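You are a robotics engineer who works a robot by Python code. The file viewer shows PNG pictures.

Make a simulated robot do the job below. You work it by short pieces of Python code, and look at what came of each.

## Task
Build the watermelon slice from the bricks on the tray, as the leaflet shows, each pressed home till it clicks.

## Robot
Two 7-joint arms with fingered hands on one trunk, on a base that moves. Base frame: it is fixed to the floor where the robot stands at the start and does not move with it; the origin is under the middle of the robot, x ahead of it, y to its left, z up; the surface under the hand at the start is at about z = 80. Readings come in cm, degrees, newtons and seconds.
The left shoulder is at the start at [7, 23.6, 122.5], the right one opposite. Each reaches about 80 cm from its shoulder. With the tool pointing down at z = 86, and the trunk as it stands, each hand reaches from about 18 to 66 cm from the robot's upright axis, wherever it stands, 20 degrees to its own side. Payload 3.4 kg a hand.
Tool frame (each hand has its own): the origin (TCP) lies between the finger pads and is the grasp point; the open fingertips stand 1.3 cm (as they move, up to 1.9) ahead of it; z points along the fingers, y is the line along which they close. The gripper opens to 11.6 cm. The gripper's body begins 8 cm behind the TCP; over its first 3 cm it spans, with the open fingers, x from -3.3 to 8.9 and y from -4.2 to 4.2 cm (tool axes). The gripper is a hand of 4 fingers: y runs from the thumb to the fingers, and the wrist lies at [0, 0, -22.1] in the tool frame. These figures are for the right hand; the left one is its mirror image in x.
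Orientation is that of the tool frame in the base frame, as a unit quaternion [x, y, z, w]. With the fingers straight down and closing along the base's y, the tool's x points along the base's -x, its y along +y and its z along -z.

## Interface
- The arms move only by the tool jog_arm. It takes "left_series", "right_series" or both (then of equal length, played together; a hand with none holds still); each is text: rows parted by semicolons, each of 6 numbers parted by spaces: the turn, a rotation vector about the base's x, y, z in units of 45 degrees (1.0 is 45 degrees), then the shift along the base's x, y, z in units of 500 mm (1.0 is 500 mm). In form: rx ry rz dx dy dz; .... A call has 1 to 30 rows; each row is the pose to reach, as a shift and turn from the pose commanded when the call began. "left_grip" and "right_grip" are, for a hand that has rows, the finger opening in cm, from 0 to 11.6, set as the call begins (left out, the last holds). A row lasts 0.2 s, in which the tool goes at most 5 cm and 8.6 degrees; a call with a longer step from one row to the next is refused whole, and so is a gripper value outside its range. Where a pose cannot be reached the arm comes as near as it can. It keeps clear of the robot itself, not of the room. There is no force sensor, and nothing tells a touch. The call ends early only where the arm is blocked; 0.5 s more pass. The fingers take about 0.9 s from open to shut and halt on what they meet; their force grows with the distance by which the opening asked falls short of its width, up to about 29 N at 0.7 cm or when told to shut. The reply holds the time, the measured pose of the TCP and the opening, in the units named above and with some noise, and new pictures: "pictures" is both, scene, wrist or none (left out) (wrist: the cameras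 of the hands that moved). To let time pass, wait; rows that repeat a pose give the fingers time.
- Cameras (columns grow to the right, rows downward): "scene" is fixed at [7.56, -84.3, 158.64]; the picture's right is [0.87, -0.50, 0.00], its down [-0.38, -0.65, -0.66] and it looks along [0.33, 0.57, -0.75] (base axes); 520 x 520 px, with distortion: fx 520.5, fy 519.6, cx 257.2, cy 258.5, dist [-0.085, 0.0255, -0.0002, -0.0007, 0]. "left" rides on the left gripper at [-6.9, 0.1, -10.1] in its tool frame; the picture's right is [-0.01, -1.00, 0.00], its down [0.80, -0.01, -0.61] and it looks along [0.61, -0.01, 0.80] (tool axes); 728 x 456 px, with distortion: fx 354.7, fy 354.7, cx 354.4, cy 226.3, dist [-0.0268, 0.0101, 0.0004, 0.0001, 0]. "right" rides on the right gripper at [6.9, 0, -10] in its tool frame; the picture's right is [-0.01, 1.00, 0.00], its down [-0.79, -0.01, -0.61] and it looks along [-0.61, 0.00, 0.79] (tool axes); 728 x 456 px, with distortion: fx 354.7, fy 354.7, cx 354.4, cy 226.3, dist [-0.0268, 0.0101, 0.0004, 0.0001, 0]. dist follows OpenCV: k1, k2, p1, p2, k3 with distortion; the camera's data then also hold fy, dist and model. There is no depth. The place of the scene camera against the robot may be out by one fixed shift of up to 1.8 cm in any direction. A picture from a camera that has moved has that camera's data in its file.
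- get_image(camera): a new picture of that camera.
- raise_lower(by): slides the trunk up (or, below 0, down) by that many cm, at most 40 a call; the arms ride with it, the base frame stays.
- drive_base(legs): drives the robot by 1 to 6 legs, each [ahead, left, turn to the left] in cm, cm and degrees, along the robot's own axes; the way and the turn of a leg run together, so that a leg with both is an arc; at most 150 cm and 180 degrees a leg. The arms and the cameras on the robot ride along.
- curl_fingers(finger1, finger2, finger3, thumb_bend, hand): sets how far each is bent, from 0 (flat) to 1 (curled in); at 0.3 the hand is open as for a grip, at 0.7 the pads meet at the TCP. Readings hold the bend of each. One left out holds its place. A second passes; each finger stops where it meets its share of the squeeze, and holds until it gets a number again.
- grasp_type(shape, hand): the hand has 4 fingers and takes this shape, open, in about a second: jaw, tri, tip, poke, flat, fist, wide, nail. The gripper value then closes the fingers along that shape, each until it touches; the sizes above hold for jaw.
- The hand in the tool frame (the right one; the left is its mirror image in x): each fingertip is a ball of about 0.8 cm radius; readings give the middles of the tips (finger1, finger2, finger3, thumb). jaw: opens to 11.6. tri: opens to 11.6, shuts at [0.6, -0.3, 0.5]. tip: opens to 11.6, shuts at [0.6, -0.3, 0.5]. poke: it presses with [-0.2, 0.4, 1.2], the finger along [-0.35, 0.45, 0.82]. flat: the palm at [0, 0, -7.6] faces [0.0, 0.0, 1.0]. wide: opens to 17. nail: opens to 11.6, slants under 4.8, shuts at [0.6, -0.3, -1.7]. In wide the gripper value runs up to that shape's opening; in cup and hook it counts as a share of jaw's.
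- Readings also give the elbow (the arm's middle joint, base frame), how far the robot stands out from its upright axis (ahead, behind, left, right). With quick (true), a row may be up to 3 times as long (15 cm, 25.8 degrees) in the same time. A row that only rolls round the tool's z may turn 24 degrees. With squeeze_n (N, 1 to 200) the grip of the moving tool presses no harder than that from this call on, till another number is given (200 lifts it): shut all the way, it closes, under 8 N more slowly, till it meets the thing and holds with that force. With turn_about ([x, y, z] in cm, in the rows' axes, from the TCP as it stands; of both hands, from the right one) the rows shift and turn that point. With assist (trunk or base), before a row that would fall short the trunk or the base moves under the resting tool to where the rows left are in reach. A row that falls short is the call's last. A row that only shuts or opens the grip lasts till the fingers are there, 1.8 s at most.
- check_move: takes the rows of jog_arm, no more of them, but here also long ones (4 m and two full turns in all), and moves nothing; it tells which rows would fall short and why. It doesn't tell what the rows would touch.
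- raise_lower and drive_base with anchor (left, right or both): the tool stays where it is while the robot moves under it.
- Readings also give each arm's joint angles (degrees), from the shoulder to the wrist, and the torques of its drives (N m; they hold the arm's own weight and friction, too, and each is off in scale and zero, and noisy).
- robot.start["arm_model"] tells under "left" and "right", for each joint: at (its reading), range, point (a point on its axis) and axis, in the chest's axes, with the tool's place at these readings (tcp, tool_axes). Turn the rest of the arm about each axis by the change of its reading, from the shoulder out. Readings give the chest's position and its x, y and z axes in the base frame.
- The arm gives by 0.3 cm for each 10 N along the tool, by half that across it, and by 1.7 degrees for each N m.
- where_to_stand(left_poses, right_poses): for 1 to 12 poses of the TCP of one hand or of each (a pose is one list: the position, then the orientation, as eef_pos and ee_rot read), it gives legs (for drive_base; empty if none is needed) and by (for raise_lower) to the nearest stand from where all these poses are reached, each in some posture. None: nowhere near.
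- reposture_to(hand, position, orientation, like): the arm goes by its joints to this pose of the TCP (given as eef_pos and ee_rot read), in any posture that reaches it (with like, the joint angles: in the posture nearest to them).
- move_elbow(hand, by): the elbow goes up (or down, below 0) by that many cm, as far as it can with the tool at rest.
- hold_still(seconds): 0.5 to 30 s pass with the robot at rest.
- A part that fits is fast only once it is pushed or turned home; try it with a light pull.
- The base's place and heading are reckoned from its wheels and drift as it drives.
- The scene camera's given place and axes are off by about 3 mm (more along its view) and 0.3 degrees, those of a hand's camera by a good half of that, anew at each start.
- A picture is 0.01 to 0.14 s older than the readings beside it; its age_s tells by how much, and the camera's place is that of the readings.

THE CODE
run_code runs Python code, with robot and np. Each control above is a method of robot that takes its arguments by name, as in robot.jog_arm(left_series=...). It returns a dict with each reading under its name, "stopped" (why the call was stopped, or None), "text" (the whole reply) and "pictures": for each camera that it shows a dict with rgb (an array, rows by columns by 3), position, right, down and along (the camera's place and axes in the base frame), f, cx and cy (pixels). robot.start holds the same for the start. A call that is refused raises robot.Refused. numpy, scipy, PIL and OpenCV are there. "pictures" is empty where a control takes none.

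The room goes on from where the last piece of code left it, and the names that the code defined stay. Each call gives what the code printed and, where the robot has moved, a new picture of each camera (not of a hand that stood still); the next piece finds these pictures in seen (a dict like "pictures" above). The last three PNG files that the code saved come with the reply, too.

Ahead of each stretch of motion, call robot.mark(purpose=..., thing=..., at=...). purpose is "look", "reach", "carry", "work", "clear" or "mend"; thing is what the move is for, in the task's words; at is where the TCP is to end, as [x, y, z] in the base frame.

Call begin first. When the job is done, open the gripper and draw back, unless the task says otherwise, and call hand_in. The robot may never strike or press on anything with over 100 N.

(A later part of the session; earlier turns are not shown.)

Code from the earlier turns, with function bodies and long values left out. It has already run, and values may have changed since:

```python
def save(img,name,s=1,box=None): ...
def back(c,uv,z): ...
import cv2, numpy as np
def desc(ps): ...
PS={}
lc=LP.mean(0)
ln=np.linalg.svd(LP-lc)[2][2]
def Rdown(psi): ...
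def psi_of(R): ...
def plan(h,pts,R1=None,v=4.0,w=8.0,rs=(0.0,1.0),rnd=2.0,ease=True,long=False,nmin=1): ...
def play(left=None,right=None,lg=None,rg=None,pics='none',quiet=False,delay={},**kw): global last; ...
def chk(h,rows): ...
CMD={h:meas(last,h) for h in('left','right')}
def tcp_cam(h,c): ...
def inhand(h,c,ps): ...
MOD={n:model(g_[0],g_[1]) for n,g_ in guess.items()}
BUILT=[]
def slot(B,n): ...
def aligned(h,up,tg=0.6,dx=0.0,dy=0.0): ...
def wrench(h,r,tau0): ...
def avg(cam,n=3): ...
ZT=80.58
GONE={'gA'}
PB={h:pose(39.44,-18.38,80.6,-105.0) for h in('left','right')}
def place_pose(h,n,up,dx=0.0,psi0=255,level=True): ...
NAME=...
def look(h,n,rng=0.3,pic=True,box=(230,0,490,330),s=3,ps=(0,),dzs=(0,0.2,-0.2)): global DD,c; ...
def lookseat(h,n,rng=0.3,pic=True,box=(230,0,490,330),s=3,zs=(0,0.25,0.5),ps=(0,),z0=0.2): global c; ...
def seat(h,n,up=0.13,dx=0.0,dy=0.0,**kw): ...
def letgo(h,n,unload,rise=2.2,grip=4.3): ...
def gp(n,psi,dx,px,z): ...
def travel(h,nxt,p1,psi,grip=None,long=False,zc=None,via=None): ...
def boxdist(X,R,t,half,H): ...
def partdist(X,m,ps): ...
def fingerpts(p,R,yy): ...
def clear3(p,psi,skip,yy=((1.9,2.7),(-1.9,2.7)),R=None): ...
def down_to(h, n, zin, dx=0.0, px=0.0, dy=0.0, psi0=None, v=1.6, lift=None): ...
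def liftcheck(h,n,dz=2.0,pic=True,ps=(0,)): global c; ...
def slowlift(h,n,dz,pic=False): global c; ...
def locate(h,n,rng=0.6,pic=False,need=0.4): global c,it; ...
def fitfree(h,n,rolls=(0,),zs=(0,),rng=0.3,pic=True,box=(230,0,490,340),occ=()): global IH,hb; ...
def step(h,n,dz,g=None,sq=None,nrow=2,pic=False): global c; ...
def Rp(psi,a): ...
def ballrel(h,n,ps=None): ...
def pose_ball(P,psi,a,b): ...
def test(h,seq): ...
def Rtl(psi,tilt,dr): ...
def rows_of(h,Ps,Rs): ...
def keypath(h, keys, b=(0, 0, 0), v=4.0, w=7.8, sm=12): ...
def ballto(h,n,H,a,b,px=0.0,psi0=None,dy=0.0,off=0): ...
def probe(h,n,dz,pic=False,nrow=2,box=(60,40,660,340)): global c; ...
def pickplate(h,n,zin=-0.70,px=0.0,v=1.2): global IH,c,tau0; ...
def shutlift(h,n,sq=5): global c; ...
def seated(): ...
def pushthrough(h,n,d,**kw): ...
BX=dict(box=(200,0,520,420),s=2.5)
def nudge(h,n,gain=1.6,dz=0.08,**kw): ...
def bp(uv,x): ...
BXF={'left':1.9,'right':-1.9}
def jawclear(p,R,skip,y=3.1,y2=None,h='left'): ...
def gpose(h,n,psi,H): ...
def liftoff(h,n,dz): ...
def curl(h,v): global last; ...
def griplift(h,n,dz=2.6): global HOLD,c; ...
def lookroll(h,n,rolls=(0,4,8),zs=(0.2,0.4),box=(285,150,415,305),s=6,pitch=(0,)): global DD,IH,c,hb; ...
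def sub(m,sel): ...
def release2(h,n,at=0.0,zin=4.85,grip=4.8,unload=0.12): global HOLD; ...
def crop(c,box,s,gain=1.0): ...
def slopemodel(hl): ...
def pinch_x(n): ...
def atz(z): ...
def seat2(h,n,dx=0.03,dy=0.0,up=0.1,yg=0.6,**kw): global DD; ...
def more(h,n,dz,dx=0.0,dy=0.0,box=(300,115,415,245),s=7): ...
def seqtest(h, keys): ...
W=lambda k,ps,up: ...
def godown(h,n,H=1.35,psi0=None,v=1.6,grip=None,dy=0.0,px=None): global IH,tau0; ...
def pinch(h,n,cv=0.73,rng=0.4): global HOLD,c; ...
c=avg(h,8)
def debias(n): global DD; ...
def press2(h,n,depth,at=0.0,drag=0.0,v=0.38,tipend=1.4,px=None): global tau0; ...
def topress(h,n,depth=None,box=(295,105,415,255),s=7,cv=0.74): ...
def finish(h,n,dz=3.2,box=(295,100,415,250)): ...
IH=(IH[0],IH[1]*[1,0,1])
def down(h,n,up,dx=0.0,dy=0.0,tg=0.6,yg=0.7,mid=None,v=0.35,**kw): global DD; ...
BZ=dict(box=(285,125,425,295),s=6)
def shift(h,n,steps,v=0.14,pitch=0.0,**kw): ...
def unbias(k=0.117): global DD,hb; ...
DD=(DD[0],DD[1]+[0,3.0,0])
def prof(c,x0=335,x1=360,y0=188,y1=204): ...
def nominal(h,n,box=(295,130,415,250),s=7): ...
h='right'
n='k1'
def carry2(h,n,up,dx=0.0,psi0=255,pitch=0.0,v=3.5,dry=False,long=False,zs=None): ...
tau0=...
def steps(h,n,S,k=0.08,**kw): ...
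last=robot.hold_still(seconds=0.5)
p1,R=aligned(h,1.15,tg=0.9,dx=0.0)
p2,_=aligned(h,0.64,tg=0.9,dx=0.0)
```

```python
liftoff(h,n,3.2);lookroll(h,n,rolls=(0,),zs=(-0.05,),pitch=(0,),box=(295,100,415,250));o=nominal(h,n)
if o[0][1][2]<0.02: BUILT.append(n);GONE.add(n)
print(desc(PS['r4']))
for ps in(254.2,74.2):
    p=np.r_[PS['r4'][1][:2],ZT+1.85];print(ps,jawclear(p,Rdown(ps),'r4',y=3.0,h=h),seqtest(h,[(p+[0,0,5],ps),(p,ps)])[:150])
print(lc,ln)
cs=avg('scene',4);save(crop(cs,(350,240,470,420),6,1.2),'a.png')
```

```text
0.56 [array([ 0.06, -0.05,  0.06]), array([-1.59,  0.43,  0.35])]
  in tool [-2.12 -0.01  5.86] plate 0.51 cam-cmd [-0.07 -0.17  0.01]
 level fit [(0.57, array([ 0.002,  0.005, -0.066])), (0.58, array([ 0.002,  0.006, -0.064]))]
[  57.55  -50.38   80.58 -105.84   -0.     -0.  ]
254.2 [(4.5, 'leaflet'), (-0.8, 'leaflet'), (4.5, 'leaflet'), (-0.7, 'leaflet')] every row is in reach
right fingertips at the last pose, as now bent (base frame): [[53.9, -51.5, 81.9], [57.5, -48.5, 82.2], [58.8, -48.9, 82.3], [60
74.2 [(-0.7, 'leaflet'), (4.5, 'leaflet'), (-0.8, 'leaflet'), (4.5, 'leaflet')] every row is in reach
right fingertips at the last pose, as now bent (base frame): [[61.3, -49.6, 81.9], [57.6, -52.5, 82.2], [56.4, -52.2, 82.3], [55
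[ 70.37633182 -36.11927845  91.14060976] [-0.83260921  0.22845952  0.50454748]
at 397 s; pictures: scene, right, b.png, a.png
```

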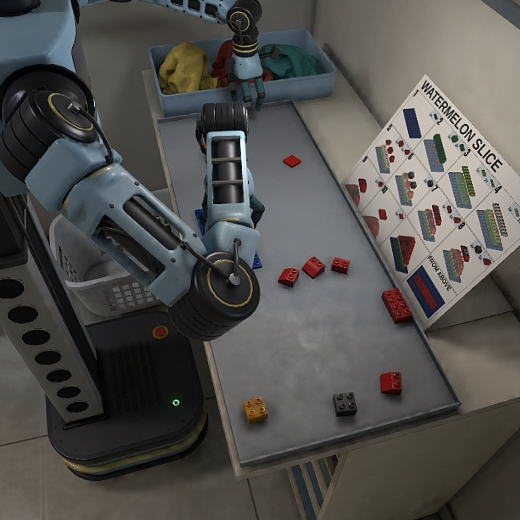

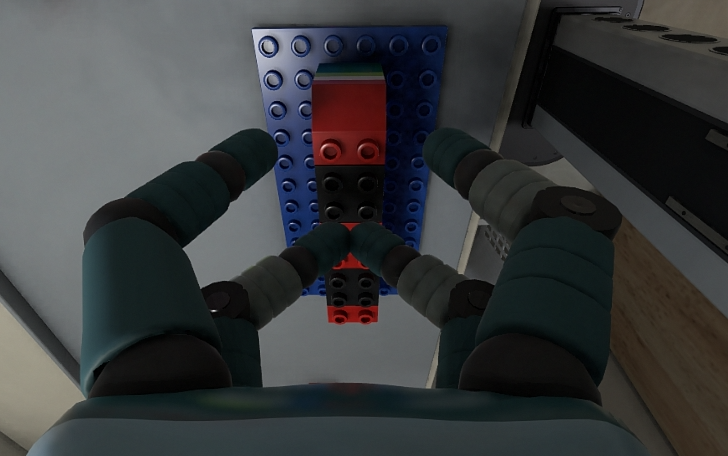

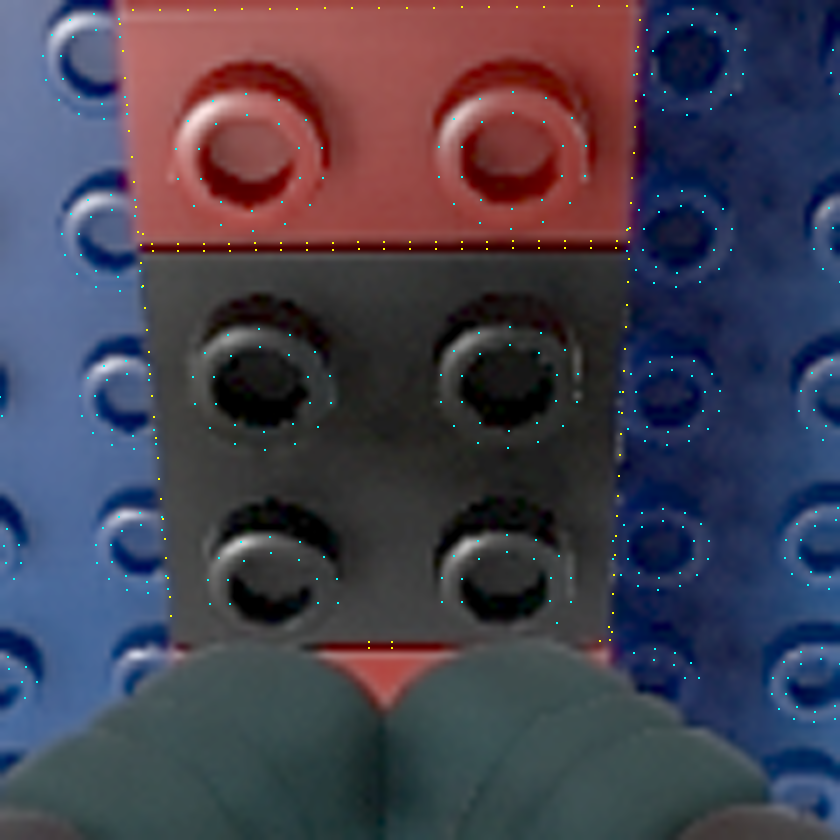

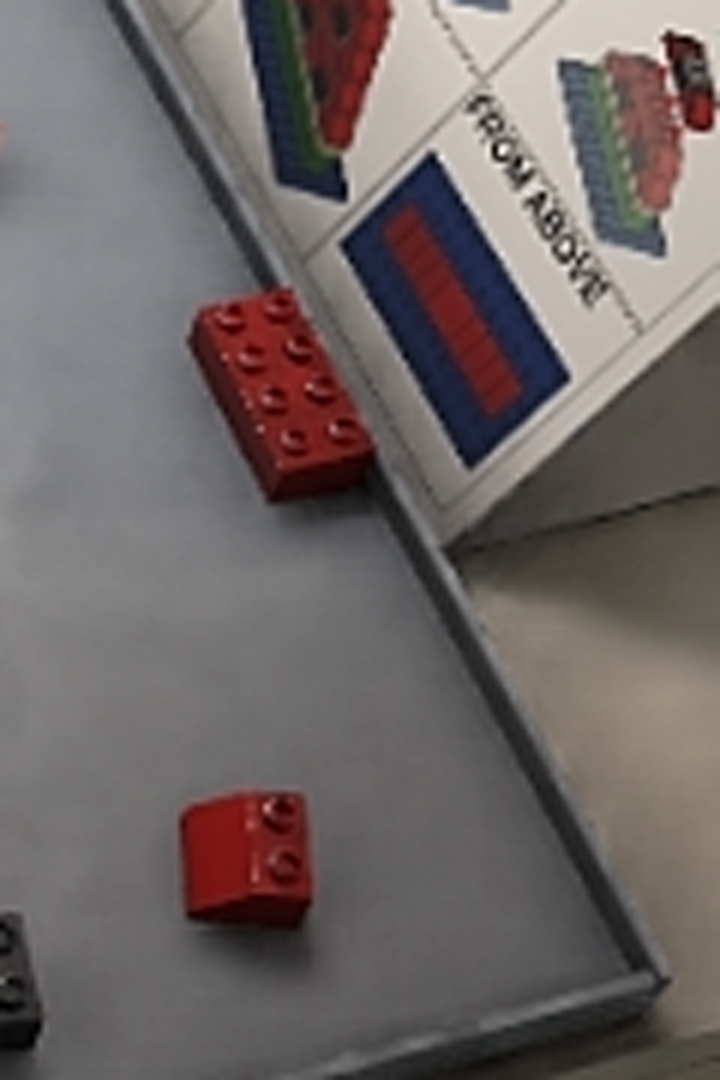

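```python
n='r4';ps=164.2
print(jawclear(gpose(h,n,ps,1.38),Rdown(ps),n,y=4.5,h=h))
print(seqtest(h,[(gpose(h,n,ps,4.4),ps),(gpose(h,n,ps,1.3),ps),(slot(PB[h],n)[1]+[0,0,6]-Rdown(166)@[BXF[h],0,0],166),(slot(PB[h],n)[1]+[0,0,1.8]-Rdown(166)@[BXF[h],0,0],166)])[:200])
travel(h,n,gpose(h,n,ps,4.6),ps,grip=7.5,zc=91.5);locate(h,n,rng=0.8,need=0.3,pic=True);cR=c
```

```text
[(1.9, 'leaflet'), (2.0, 'leaflet'), (5.2, 'leaflet'), (5.2, 'leaflet')]
every row is in reach
right fingertips at the last pose, as now bent (base frame): [[36.1, -14.2, 87.6], [39.1, -17.8, 87.9], [38.8, -19.0, 87.9], [34.5, -20.6, 87.6]]
r t400.8 [ 55.68 -50.03  85.75] psi 164.3 err [-0.05 -0.17  0.07] [-0.1   0.13  0.06] w 7.48 q [  51   41  -49   66 -121   90  108]
r4 [  57.95  -50.1    80.44 -105.75] 0.67 in tool [-2.21  0.6   5.19] cam-cmd [-0.04 -0.2  -0.03]
at 401 s; pictures: scene, right, a.png
```

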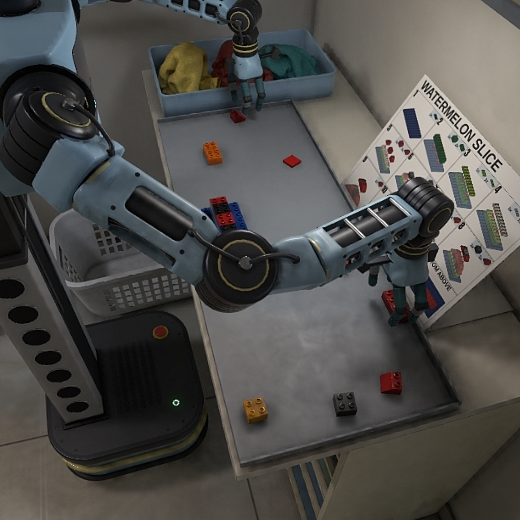

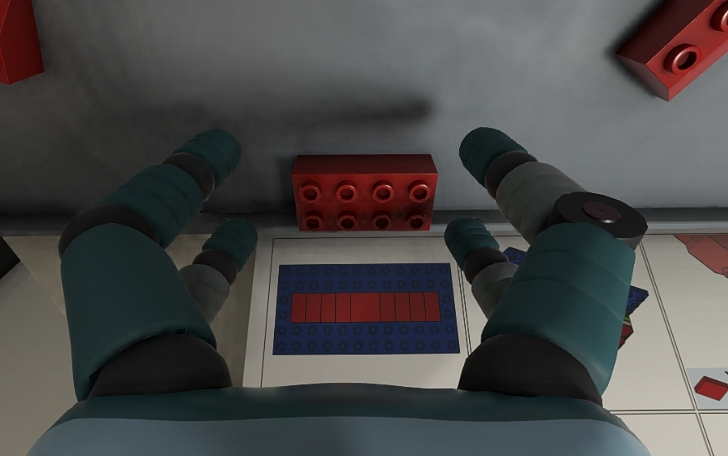

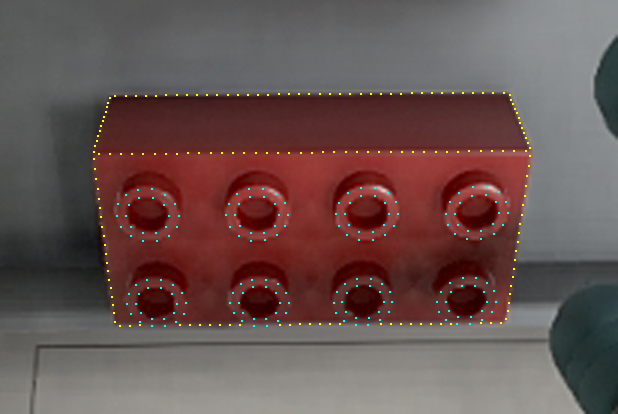

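```python
print('lip foot',((back(c,np.array([520.,207]),80.45)-PS[n][1])@PS[n][0]).round(2))
def godown(h,n,H=1.35,psi0=None,v=1.6,grip=None,dy=0.0,px=None,per=None):
    global tau0,IH
    pt,Rt=tcp_cam(h,c);R,t=PS[n];y=desc(PS[n])[3];per=per or(90 if(MOD[n]['L']==2 and MOD[n]['kind']!='slope') else 180)
    ps=psi_of(Rt) if psi0 is None else psi0;psi=y+per*np.round((ps-y)/per);Rg=Rdown(psi)
    tgt=t+R@[pinch_x(n) if px is None else px,0,0]+[0,0,H+0.5]-Rg@[BXF[h],dy,0];pc=CMD[h][0]+tgt-pt
    f=last[h+'_fingertips'];cl=jawclear(tgt,Rg,n,y=abs(f[1][1]) if grip is None else grip/2+0.8,y2=abs(f[0][1]) if grip is None else None,h=h);print(' clear',cl)
    assert min(cl)[0]>0.2,'too tight'
    robot.mark(purpose='reach',thing=NAME[n],at=tgt.round(1).tolist())
    hh=min(2.3,(CMD[h][0][2]-pc[2])*0.75)
    play(**{h:plan(h,[pc+[0,0,hh],pc],Rg@Rt.T@CMD[h][1],v=v,rs=(0,0.4),rnd=0.8),h[0]+'g':grip},squeeze_n=14);tau0=last[h+'_joint torques']
    locate(h,n,need=0.3);IH=inhand(h,c,PS[n]);print(' ',ballrel(h,n)[1:3])
godown(h,n,H=1.42,per=90);ok=pinch(h,n,cv=0.62)
```

```text
lip foot [-8.34  1.55  0.01]
 clear [(1.6, 'leaflet'), (1.6, 'leaflet'), (4.9, 'leaflet'), (4.9, 'leaflet')]
r t401.8 [ 56.1  -49.63  82.37] psi 164.3 err [-0.06 -0.25 -0.03] [-0.26  0.43  0.06] w 7.48 q [  50   37  -50   61 -123   85  106]
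r4 [  57.91  -50.06   80.55 -105.85] 0.62 in tool [-1.89  0.07  1.94] cam-cmd [-0.08 -0.23  0.1 ]
  [[-4.49, -0.04, 1.42], [4.65, -0.04, 1.37]]
  curl 0.62 [[-1.86, 3.76, 0.52], [-1.85, -3.83, 0.45]] None
 held [  57.91  -50.14   80.54 -105.99   -0.2     0.27] 0.6 in tool [-1.9  -0.01  1.98] [-179.7   -0.   -89.8]
at 403 s; pictures: scene, right, a.png
```

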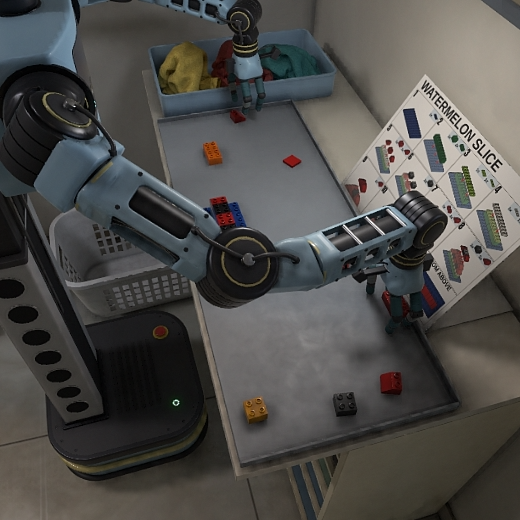

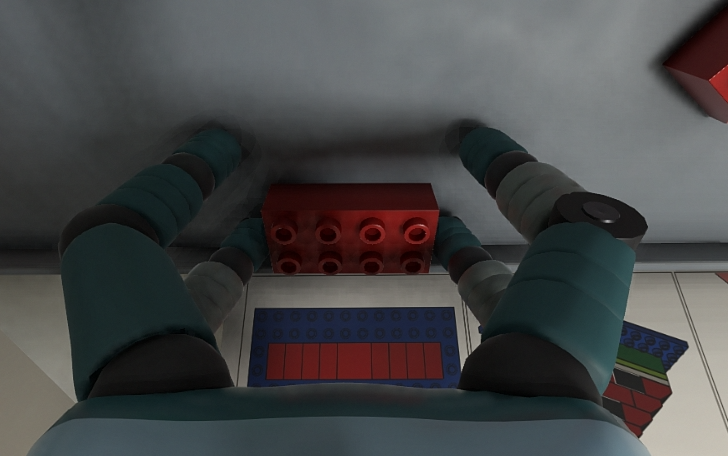

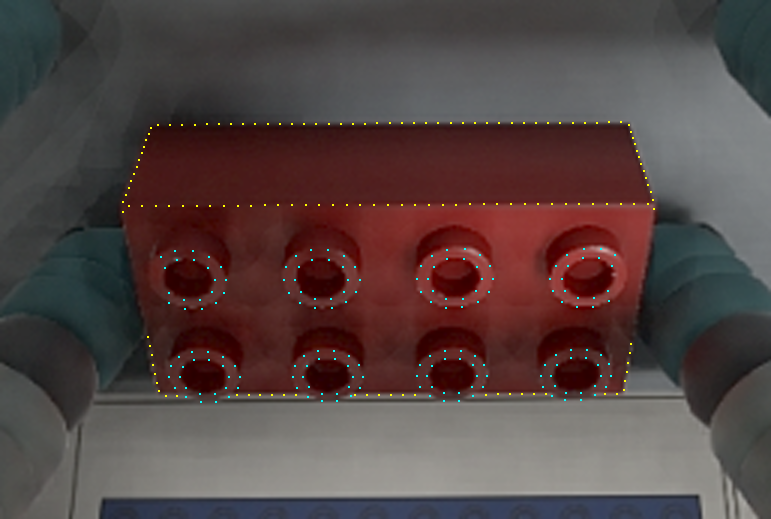

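```python
BW=dict(box=(190,0,520,340),s=3)
if carry2(h,n,1.2,psi0=166):
    tau0=last[h+'_joint torques'];look(h,n,rng=0.6,**BW);unbias(0.08)
```

```text
r t406.2 [ 37.06 -17.93  89.7 ] psi 166.1 err [-0.11 -0.33  0.25] [-0.33  0.16 -0.04] w 7.53 q [  36   30  -64  129 -131  111  170]
 held [-1.88  0.    1.97] 0.65 | plate [  38.99  -18.5    80.63 -103.94   -0.14   -0.12] 0.55 [] | OFF [-0.12 -0.18  1.43] rot [ 0.2 -0.1 -0.1] | cam-cmd [-0.13 -0.27  0.35]
  unbiased [-0.12 -0.22  1.49] [ 0.2 -0.1 -0.1]
at 406 s; pictures: scene, right, a.png
```

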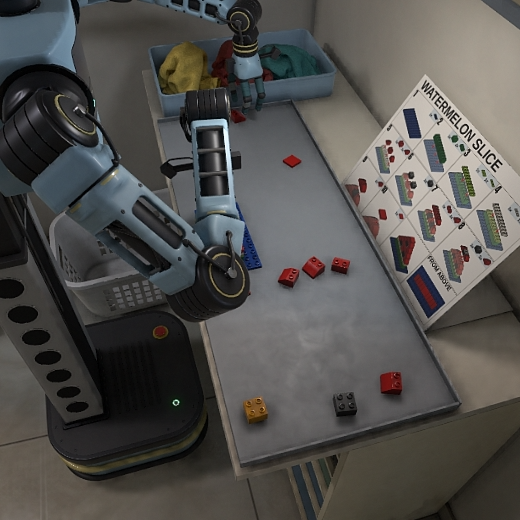

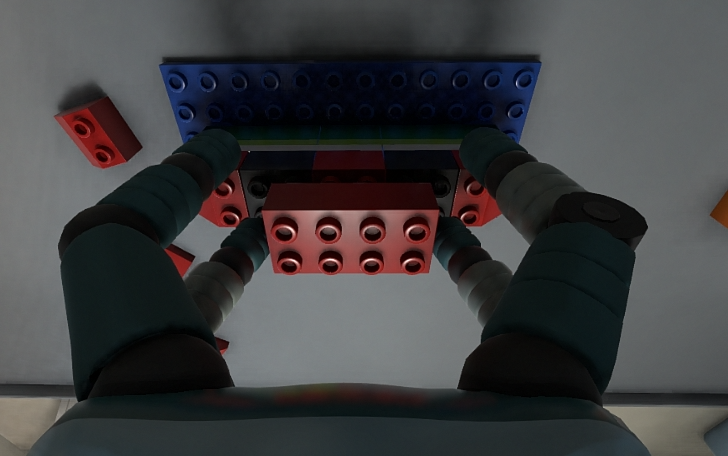

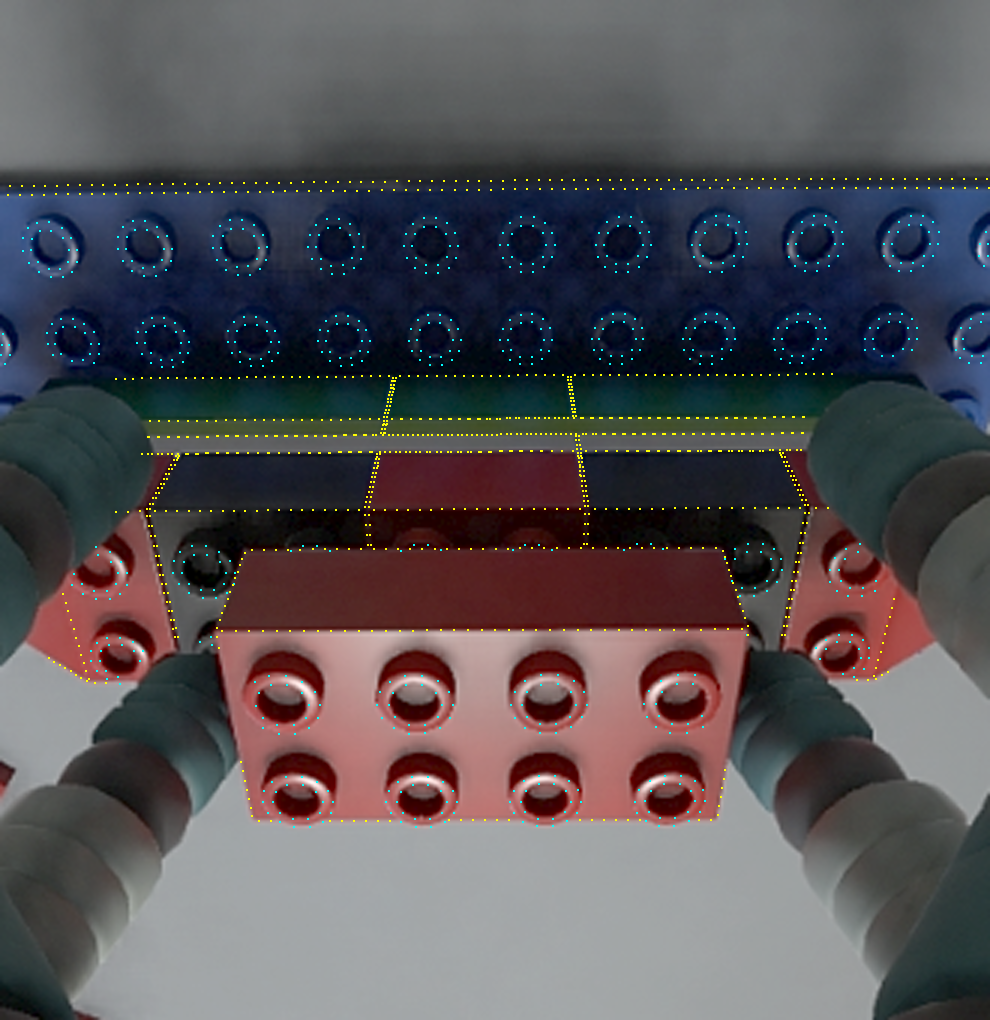

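```python
down(h,n,0.66,dx=0,dy=0,**BW)
c2=avg(h,10);save(crop(c2,(220,110,490,200),5,3.0),'b.png')
```

```text
r t407.2 [ 37.38 -17.88  88.68] psi 166.1 err [ 0.02 -0.1   0.06] [-0.42  0.15 -0.11] w 7.53 q [  35   31  -64  128 -132  110  169]
 held [-1.88  0.    1.96] 0.65 | plate [  39.08  -18.4    80.54 -104.01    0.     -0.23] 0.56 [] | OFF [-0.09 -0.05  0.45] rot [ 0.4 -0.2 -0.1] | cam-cmd [-0.11 -0.08  0.1 ]
 F [-0.4  0.2  0.1]
at 407 s; pictures: scene, right, a.png, b.png
```

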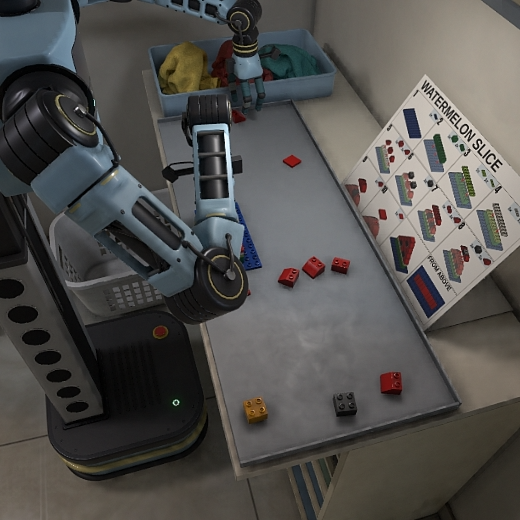

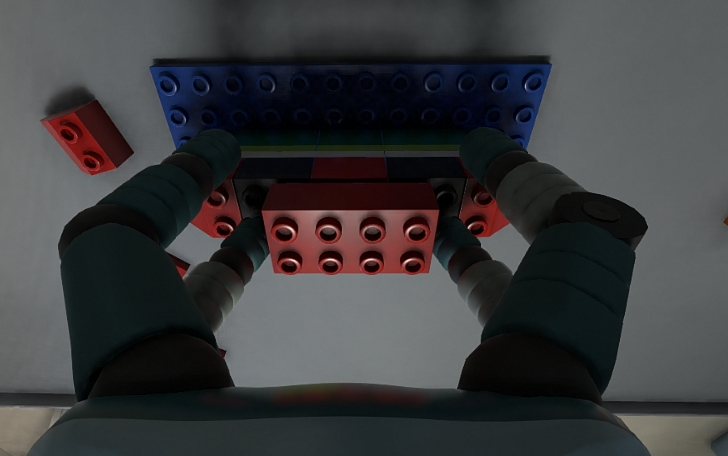

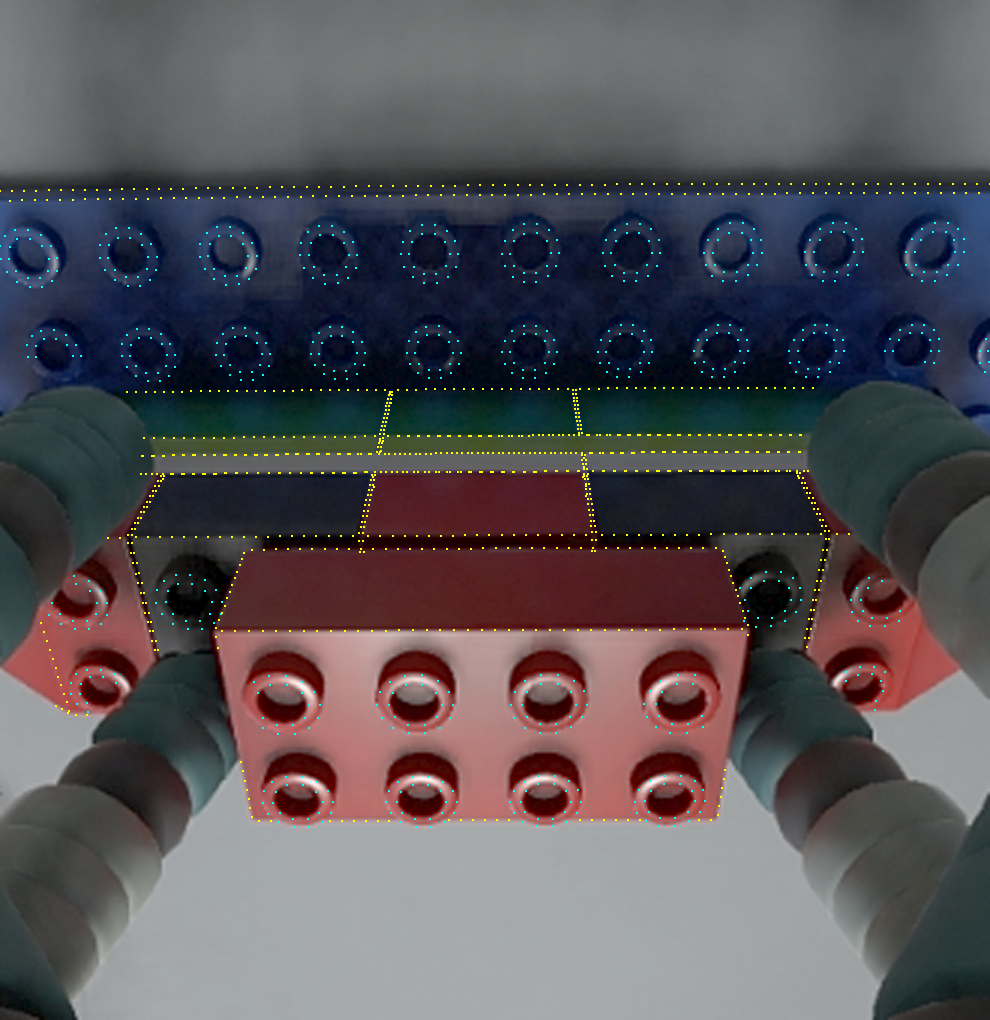

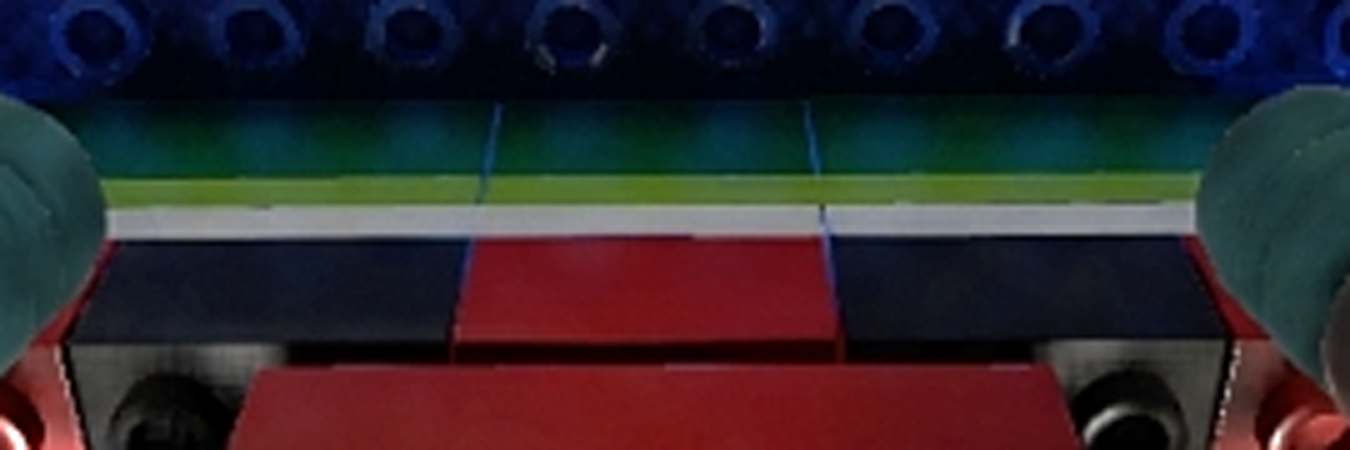

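```python
BW2=dict(box=(235,130,465,295),s=4)
steps(h,n,[(0.08,0.06,0.03),(0.11,0.085,0.02),(0.11,0.085,0.0)],k=0.04,**BW2)
```

```text
r t407.8 [ 37.27 -17.99  88.59] psi 166.1 err [-0.15 -0.08 -0.03] [-0.42  0.15 -0.11] w 7.53 q [  35   31  -64  128 -132  109  169]
 held [-1.83 -0.    1.96] 0.65 | plate [  39.12  -18.39   80.6  -103.97    0.05   -0.12] 0.56 [] | OFF [-0.02  0.08  0.42] rot [-1.8 -0.2 -0.1] | cam-cmd [ 0.03 -0.05  0.11]
  unbiased [-0.02  0.06  0.45] [-1.8 -0.2 -0.1]
 F [-1.3  0.1 -0.2]
at 408 s; pictures: scene, a.png
```

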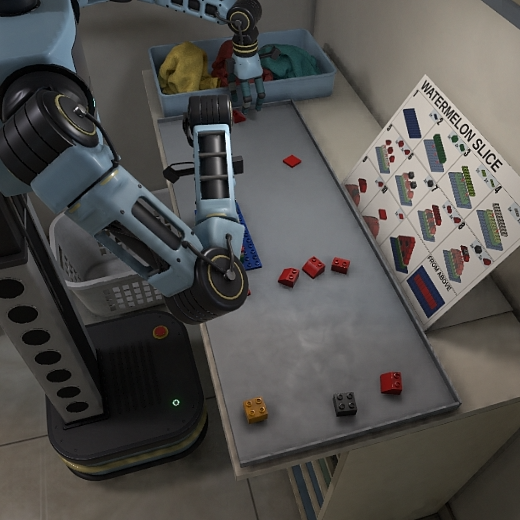

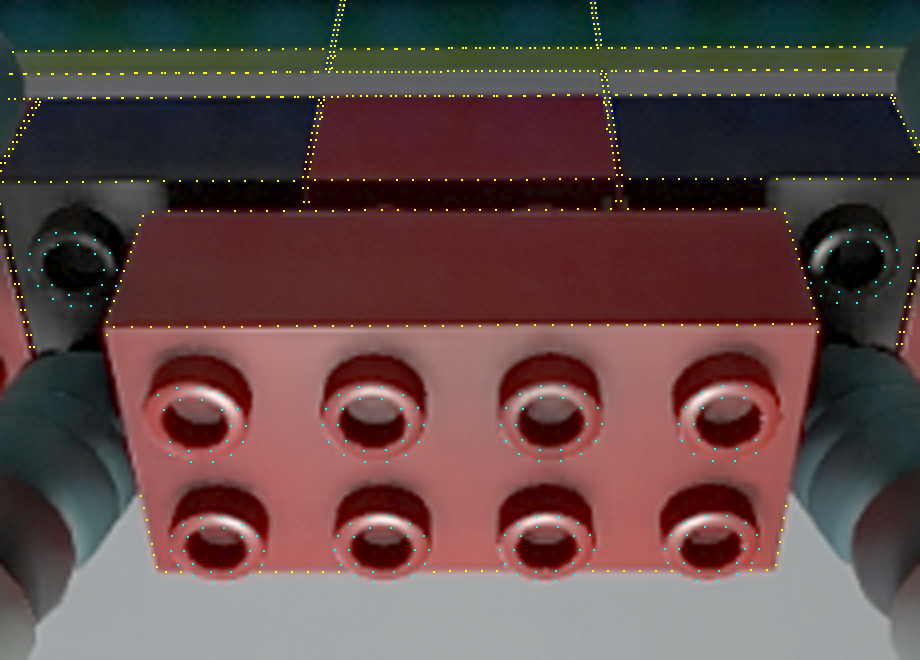

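```python
robot.mark(purpose='work',thing=NAME[n],at=(CMD[h][0]-[0,0,0.3]).round(1).tolist())
steps(h,n,[(0.01,-0.08,0.02),(0.02,-0.10,-0.03),(0.02,-0.10,-0.15),(0.02,-0.09,-0.28)],k=0.02,**BW2);print(atz(0.38))
```

```text
r t408.9 [ 37.35 -17.92  88.48] psi 166.1 err [ 0.03 -0.02  0.14] [-0.43  0.04 -0.11] w 7.53 q [  35   31  -64  128 -132  109  169]
 held [-1.82  0.01  1.87] 0.67 | plate [  39.12  -18.3    80.52 -103.96   -0.03   -0.22] 0.57 [] | OFF [-0.01 -0.02  0.35] rot [-1.3 -0.1 -0. ] | cam-cmd [0.04 0.05 0.16]
  unbiased [-0.01 -0.03  0.37] [-1.3 -0.1 -0. ]
 F [-0.9 -0.1  5.3]
[-0.009 -0.012]
at 409 s; pictures: scene, a.png
```

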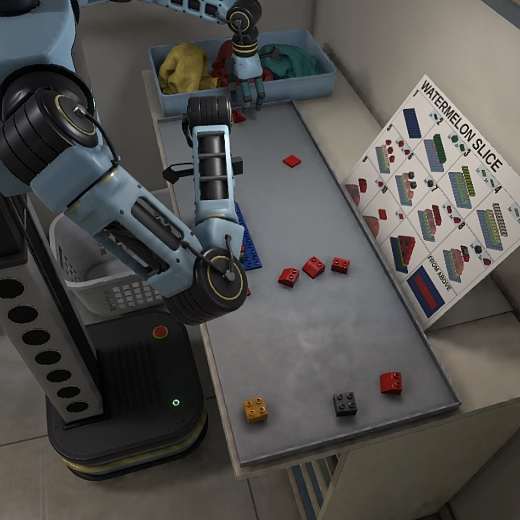

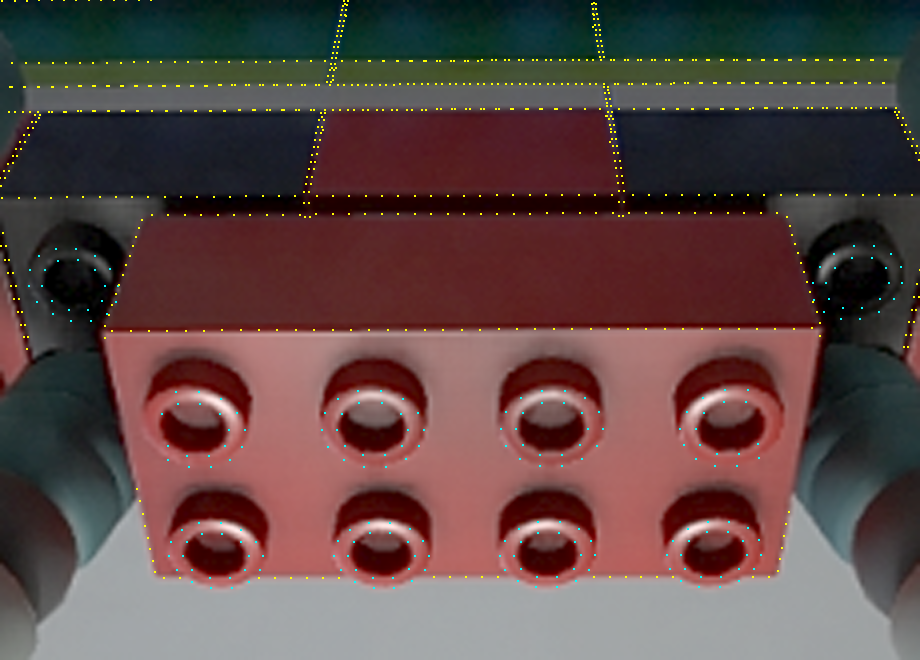

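```python
print(chk(h,np.array([[0,0,0,0,0,1.5/50],[0,0,0,0,0,3.3/50]])).split('\n')[0])
release2(h,n,grip=7.7,zin=4.8);curl(h,0.74)
lookroll(h,n,rolls=(0,),zs=(0.25,0.4),box=(235,100,465,265),s=4);print(atz(0.36))
```

```text
every row is in reach
r t411.3 [ 37.33 -17.88  91.36] psi 166.1 err [0.07 0.02 0.02] [-0.31  0.27 -0.11] w 7.77 q [  37   30  -62  130 -129  114  171]
  curl 0.74 [[-1.93, 2.09, 0.38], [-1.85, -2.12, 0.48]] None
   0.65 [array([-0.  , -0.  ,  0.33]), array([-1.34, -0.19, -0.09])]
   0.65 [array([-0.  , -0.  ,  0.33]), array([-1.34, -0.19, -0.08])]
  in tool [-1.93  0.02  4.7 ] plate 0.59 cam-cmd [-0.06 -0.07 -0.  ]
[-0.004  0.008]
at 413 s; pictures: scene, right, a.png
```

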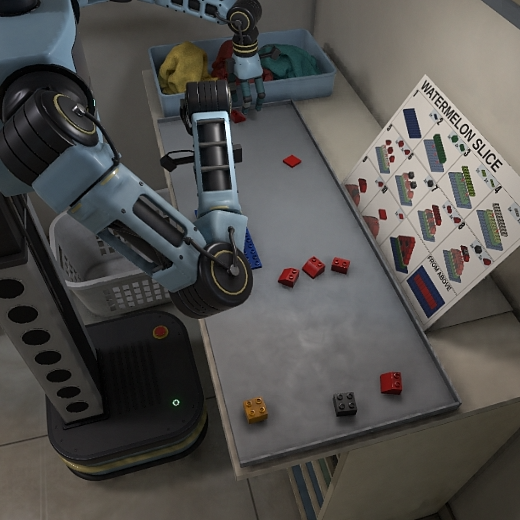

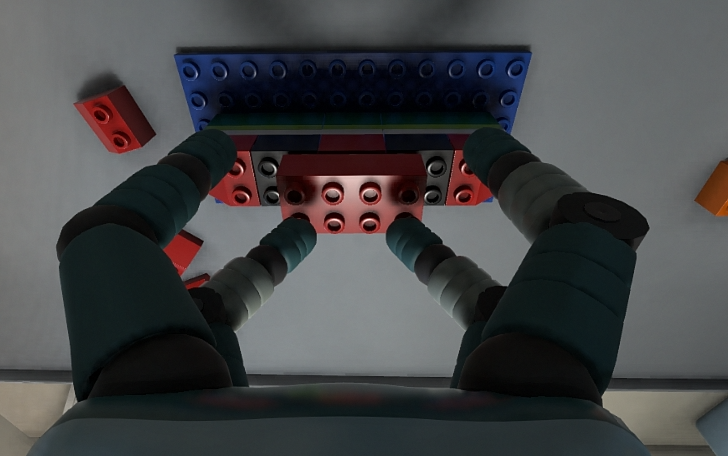

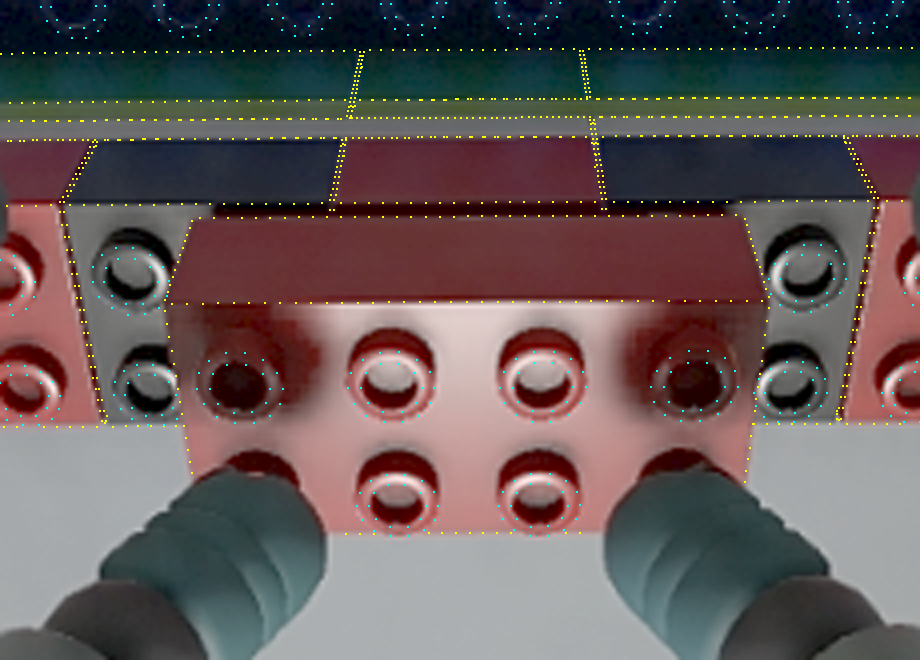

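```python
press2(h,n,1.2,v=0.3,px=-2.0)
lookroll(h,n,rolls=(0,),zs=(0,0.15,0.3),pitch=(0,2,-2),box=(235,100,465,265),s=4)
```

```text
r t414.8 [ 37.17 -17.99  90.  ] psi 166.2 err [-0.02 -0.11  1.12] [-0.49 -1.21  0.01] w 7.81 q [  36   31  -64  130 -132  111  170]
 F [ 3.4 -1.2 29.3] [[-1.92, 0.54, 0.16], [-1.94, -0.87, 0.16]] None
   0.68 [array([-0.01,  0.01,  0.05]), array([-1.74,  0.12, -0.08])]
   0.68 [array([-0.01,  0.02,  0.05]), array([-1.73,  0.13, -0.06])]
   0.68 [array([-0.01,  0.02,  0.04]), array([-1.75,  0.11, -0.08])]
  in tool [-1.84 -0.01  3.59] plate 0.58 cam-cmd [-0.11 -0.11  1.12]
at 415 s; pictures: scene, right, a.png
```

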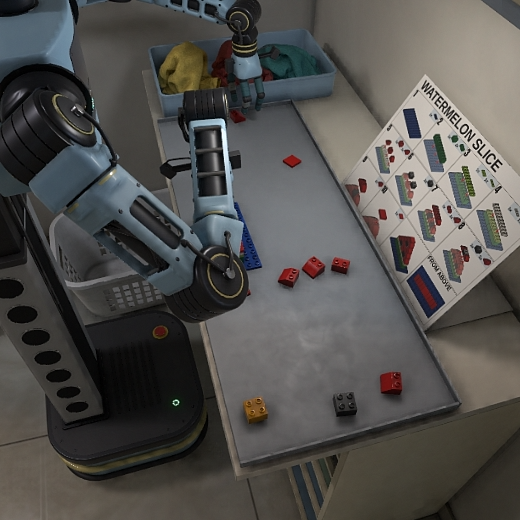

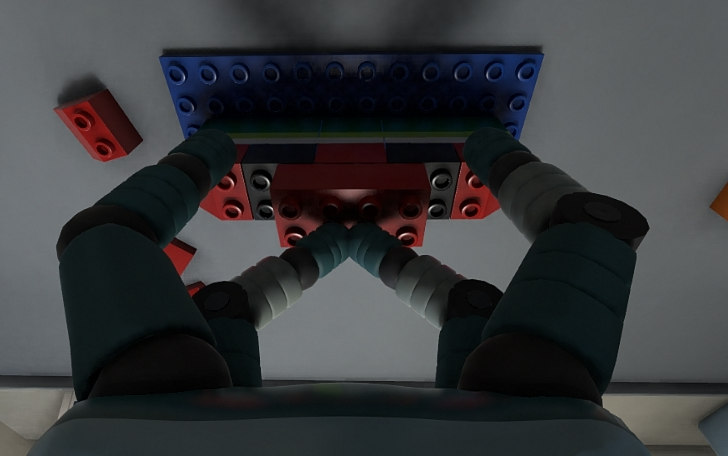

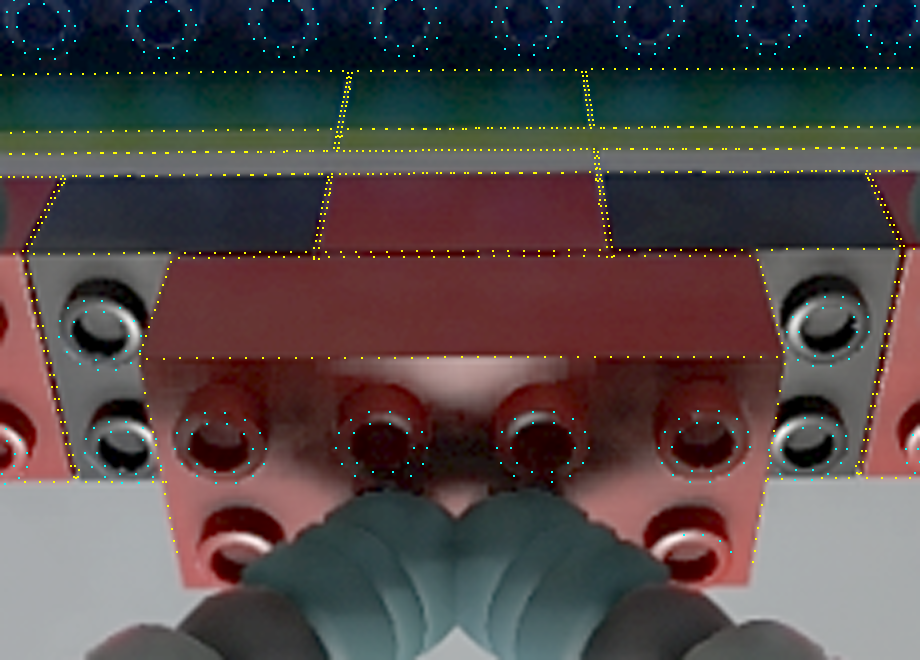

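```python
more(h,n,0.25,0.0,-0.18,box=(235,100,465,265),s=4)
```

```text
r t415.5 [ 37.16 -17.89  89.76] psi 166.1 err [ 0.14 -0.05  1.12] [-0.53 -1.55 -0.11] w 7.81 q [  36   31  -64  130 -132  111  170]
 F [ 6.  -2.3 35. ] [[-1.92, 0.54, 0.16], [-1.94, -0.87, 0.16]] None
   0.57 [array([-0.01,  0.01, -0.01]), array([ 0.08,  0.15, -0.02])]
   0.57 [array([-0.  ,  0.  , -0.01]), array([ 0.02,  0.11, -0.04])]
   0.57 [array([-0.  ,  0.01, -0.01]), array([ 0.06,  0.12, -0.03])]
  in tool [-1.9  -0.03  3.59] plate 0.56 cam-cmd [ 0.07 -0.07  1.32]
at 415 s; pictures: scene, a.png
```

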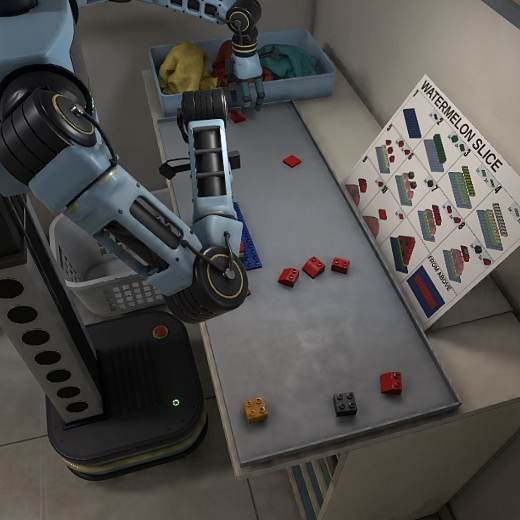

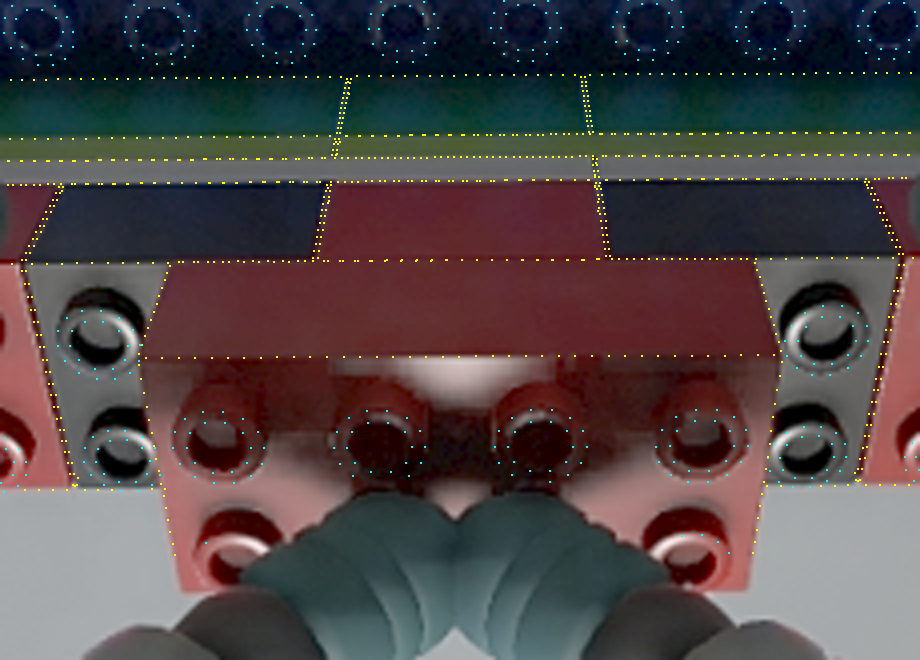

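```python
if finish(h,n,dz=2.9,box=(235,90,465,255)):
    n='s1';print(desc(PS[n]),jawclear(gpose(h,n,272,1.35),Rdown(272),n,y=3.0,h=h))
    travel(h,n,gpose(h,n,272,5.5),272,grip=4.4,zc=92.5,via=np.r_[36,-29,92]);locate(h,n,rng=0.8,need=0.3,pic=True)
```

```text
0.62 [array([-0.  ,  0.02, -0.03]), array([0.23, 0.12, 0.02])]
   0.62 [array([-0.  ,  0.02, -0.03]), array([ 0.24,  0.1 , -0.  ])]
   0.62 [array([-0.  ,  0.02, -0.02]), array([0.24, 0.13, 0.02])]
  in tool [-2.26  0.1   5.23] plate 0.59 cam-cmd [-0.18 -0.16  0.07]
HOME
[ 34.58 -32.1   80.58 -88.09   0.     0.  ] [(4.9, 'B'), (3.2, 'B'), (8.5, 'B'), (3.2, 's2')]
r t420.7 [ 34.79 -34.01  86.66] psi 272.1 err [ 0.16 -0.31  0.08] [ 0.01 -0.32  0.11] w 4.3 q [  43   71  -71  134 -119   81   48]
s1 [ 34.34 -31.75  80.45 -88.71] 0.73 in tool [-2.06  0.31  6.09] cam-cmd [ 0.07 -0.1  -0.04]
at 421 s; pictures: scene, right, a.png
```

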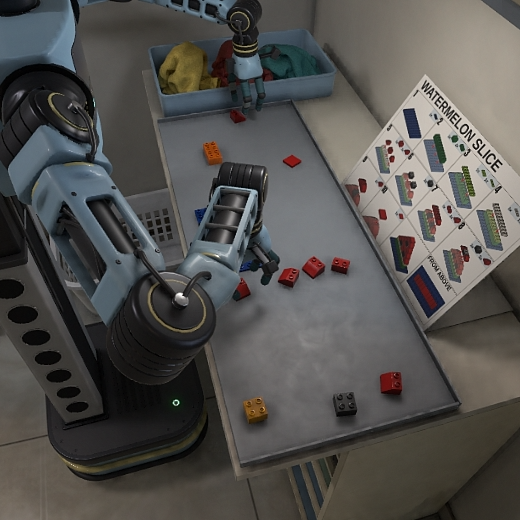

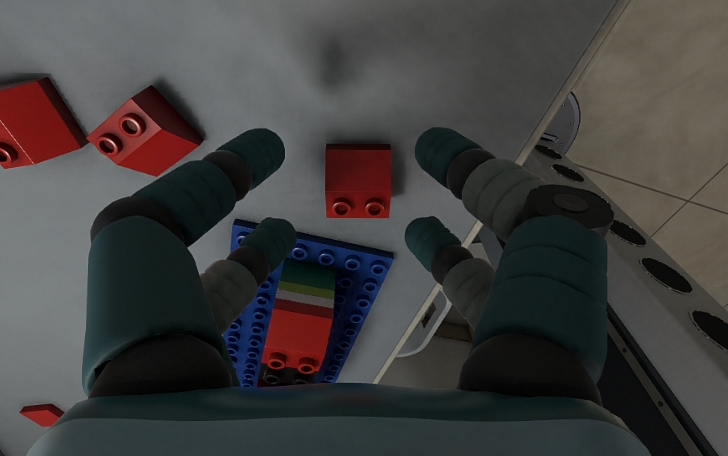

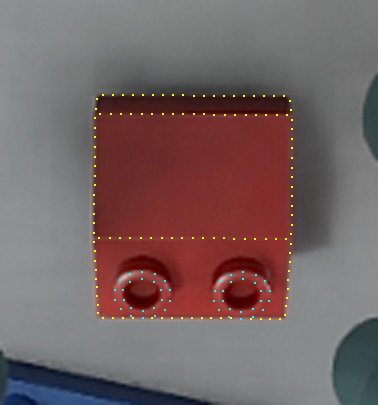

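```python
def tonear(h,n,dx,up=1.25,psi0=255,over=False,**kw):
    global tau0
    p1,_=place_pose(h,n,up,dx,psi0)
    if not carry2(h,n,up,dx=dx,psi0=psi0,zs=None if over else p1[2]+1.1,**kw): return False
    tau0=last[h+'_joint torques'];look(h,n,rng=0.6,**BX);debias(n);return True
godown(h,n);ok=pinch(h,n)
if ok: tonear(h,n,0.65)
```

```text
clear [(4.5, 'B'), (3.0, 'B'), (8.2, 'B'), (3.3, 's2')]
r t421.9 [ 34.32 -33.42  82.4 ] psi 271.3 err [ 0.02 -0.17  0.06] [-0.05 -0.2   0.22] w 4.3 q [  38   68  -74  130 -125   77   49]
s1 [ 34.27 -31.75  80.5  -88.78] 0.68 in tool [-1.64 -0.04  1.91] cam-cmd [-0.04 -0.13  0.06]
  [[-0.24, -2.88, 1.39], [-0.31, 2.94, 1.55]]
  curl 0.73 [[-1.9, 2.12, 0.51], [-1.84, -2.33, 0.55]] None
 held [ 34.29 -31.71  80.47 -88.78   1.13   0.08] 0.69 in tool [-1.65 -0.08  1.94] [-179.9   -1.1   -0. ]
r t425.1 [ 37.35 -25.21  89.66] psi 255.9 err [ 0.04 -0.01  0.09] [-0.11 -0.23 -0.01] w 4.49 q [  46   50  -70  133 -120   97   76]
 held [-1.56 -0.09  1.86] 0.57 | plate [  38.95  -18.2    80.54 -104.15   -0.23    0.15] 0.51 [] | OFF [0.94 0.35 1.46] rot [ 0.7 -1.3 -1. ] | cam-cmd [ 0.09 -0.11  0.08]
at 425 s; pictures: scene, right, a.png
```

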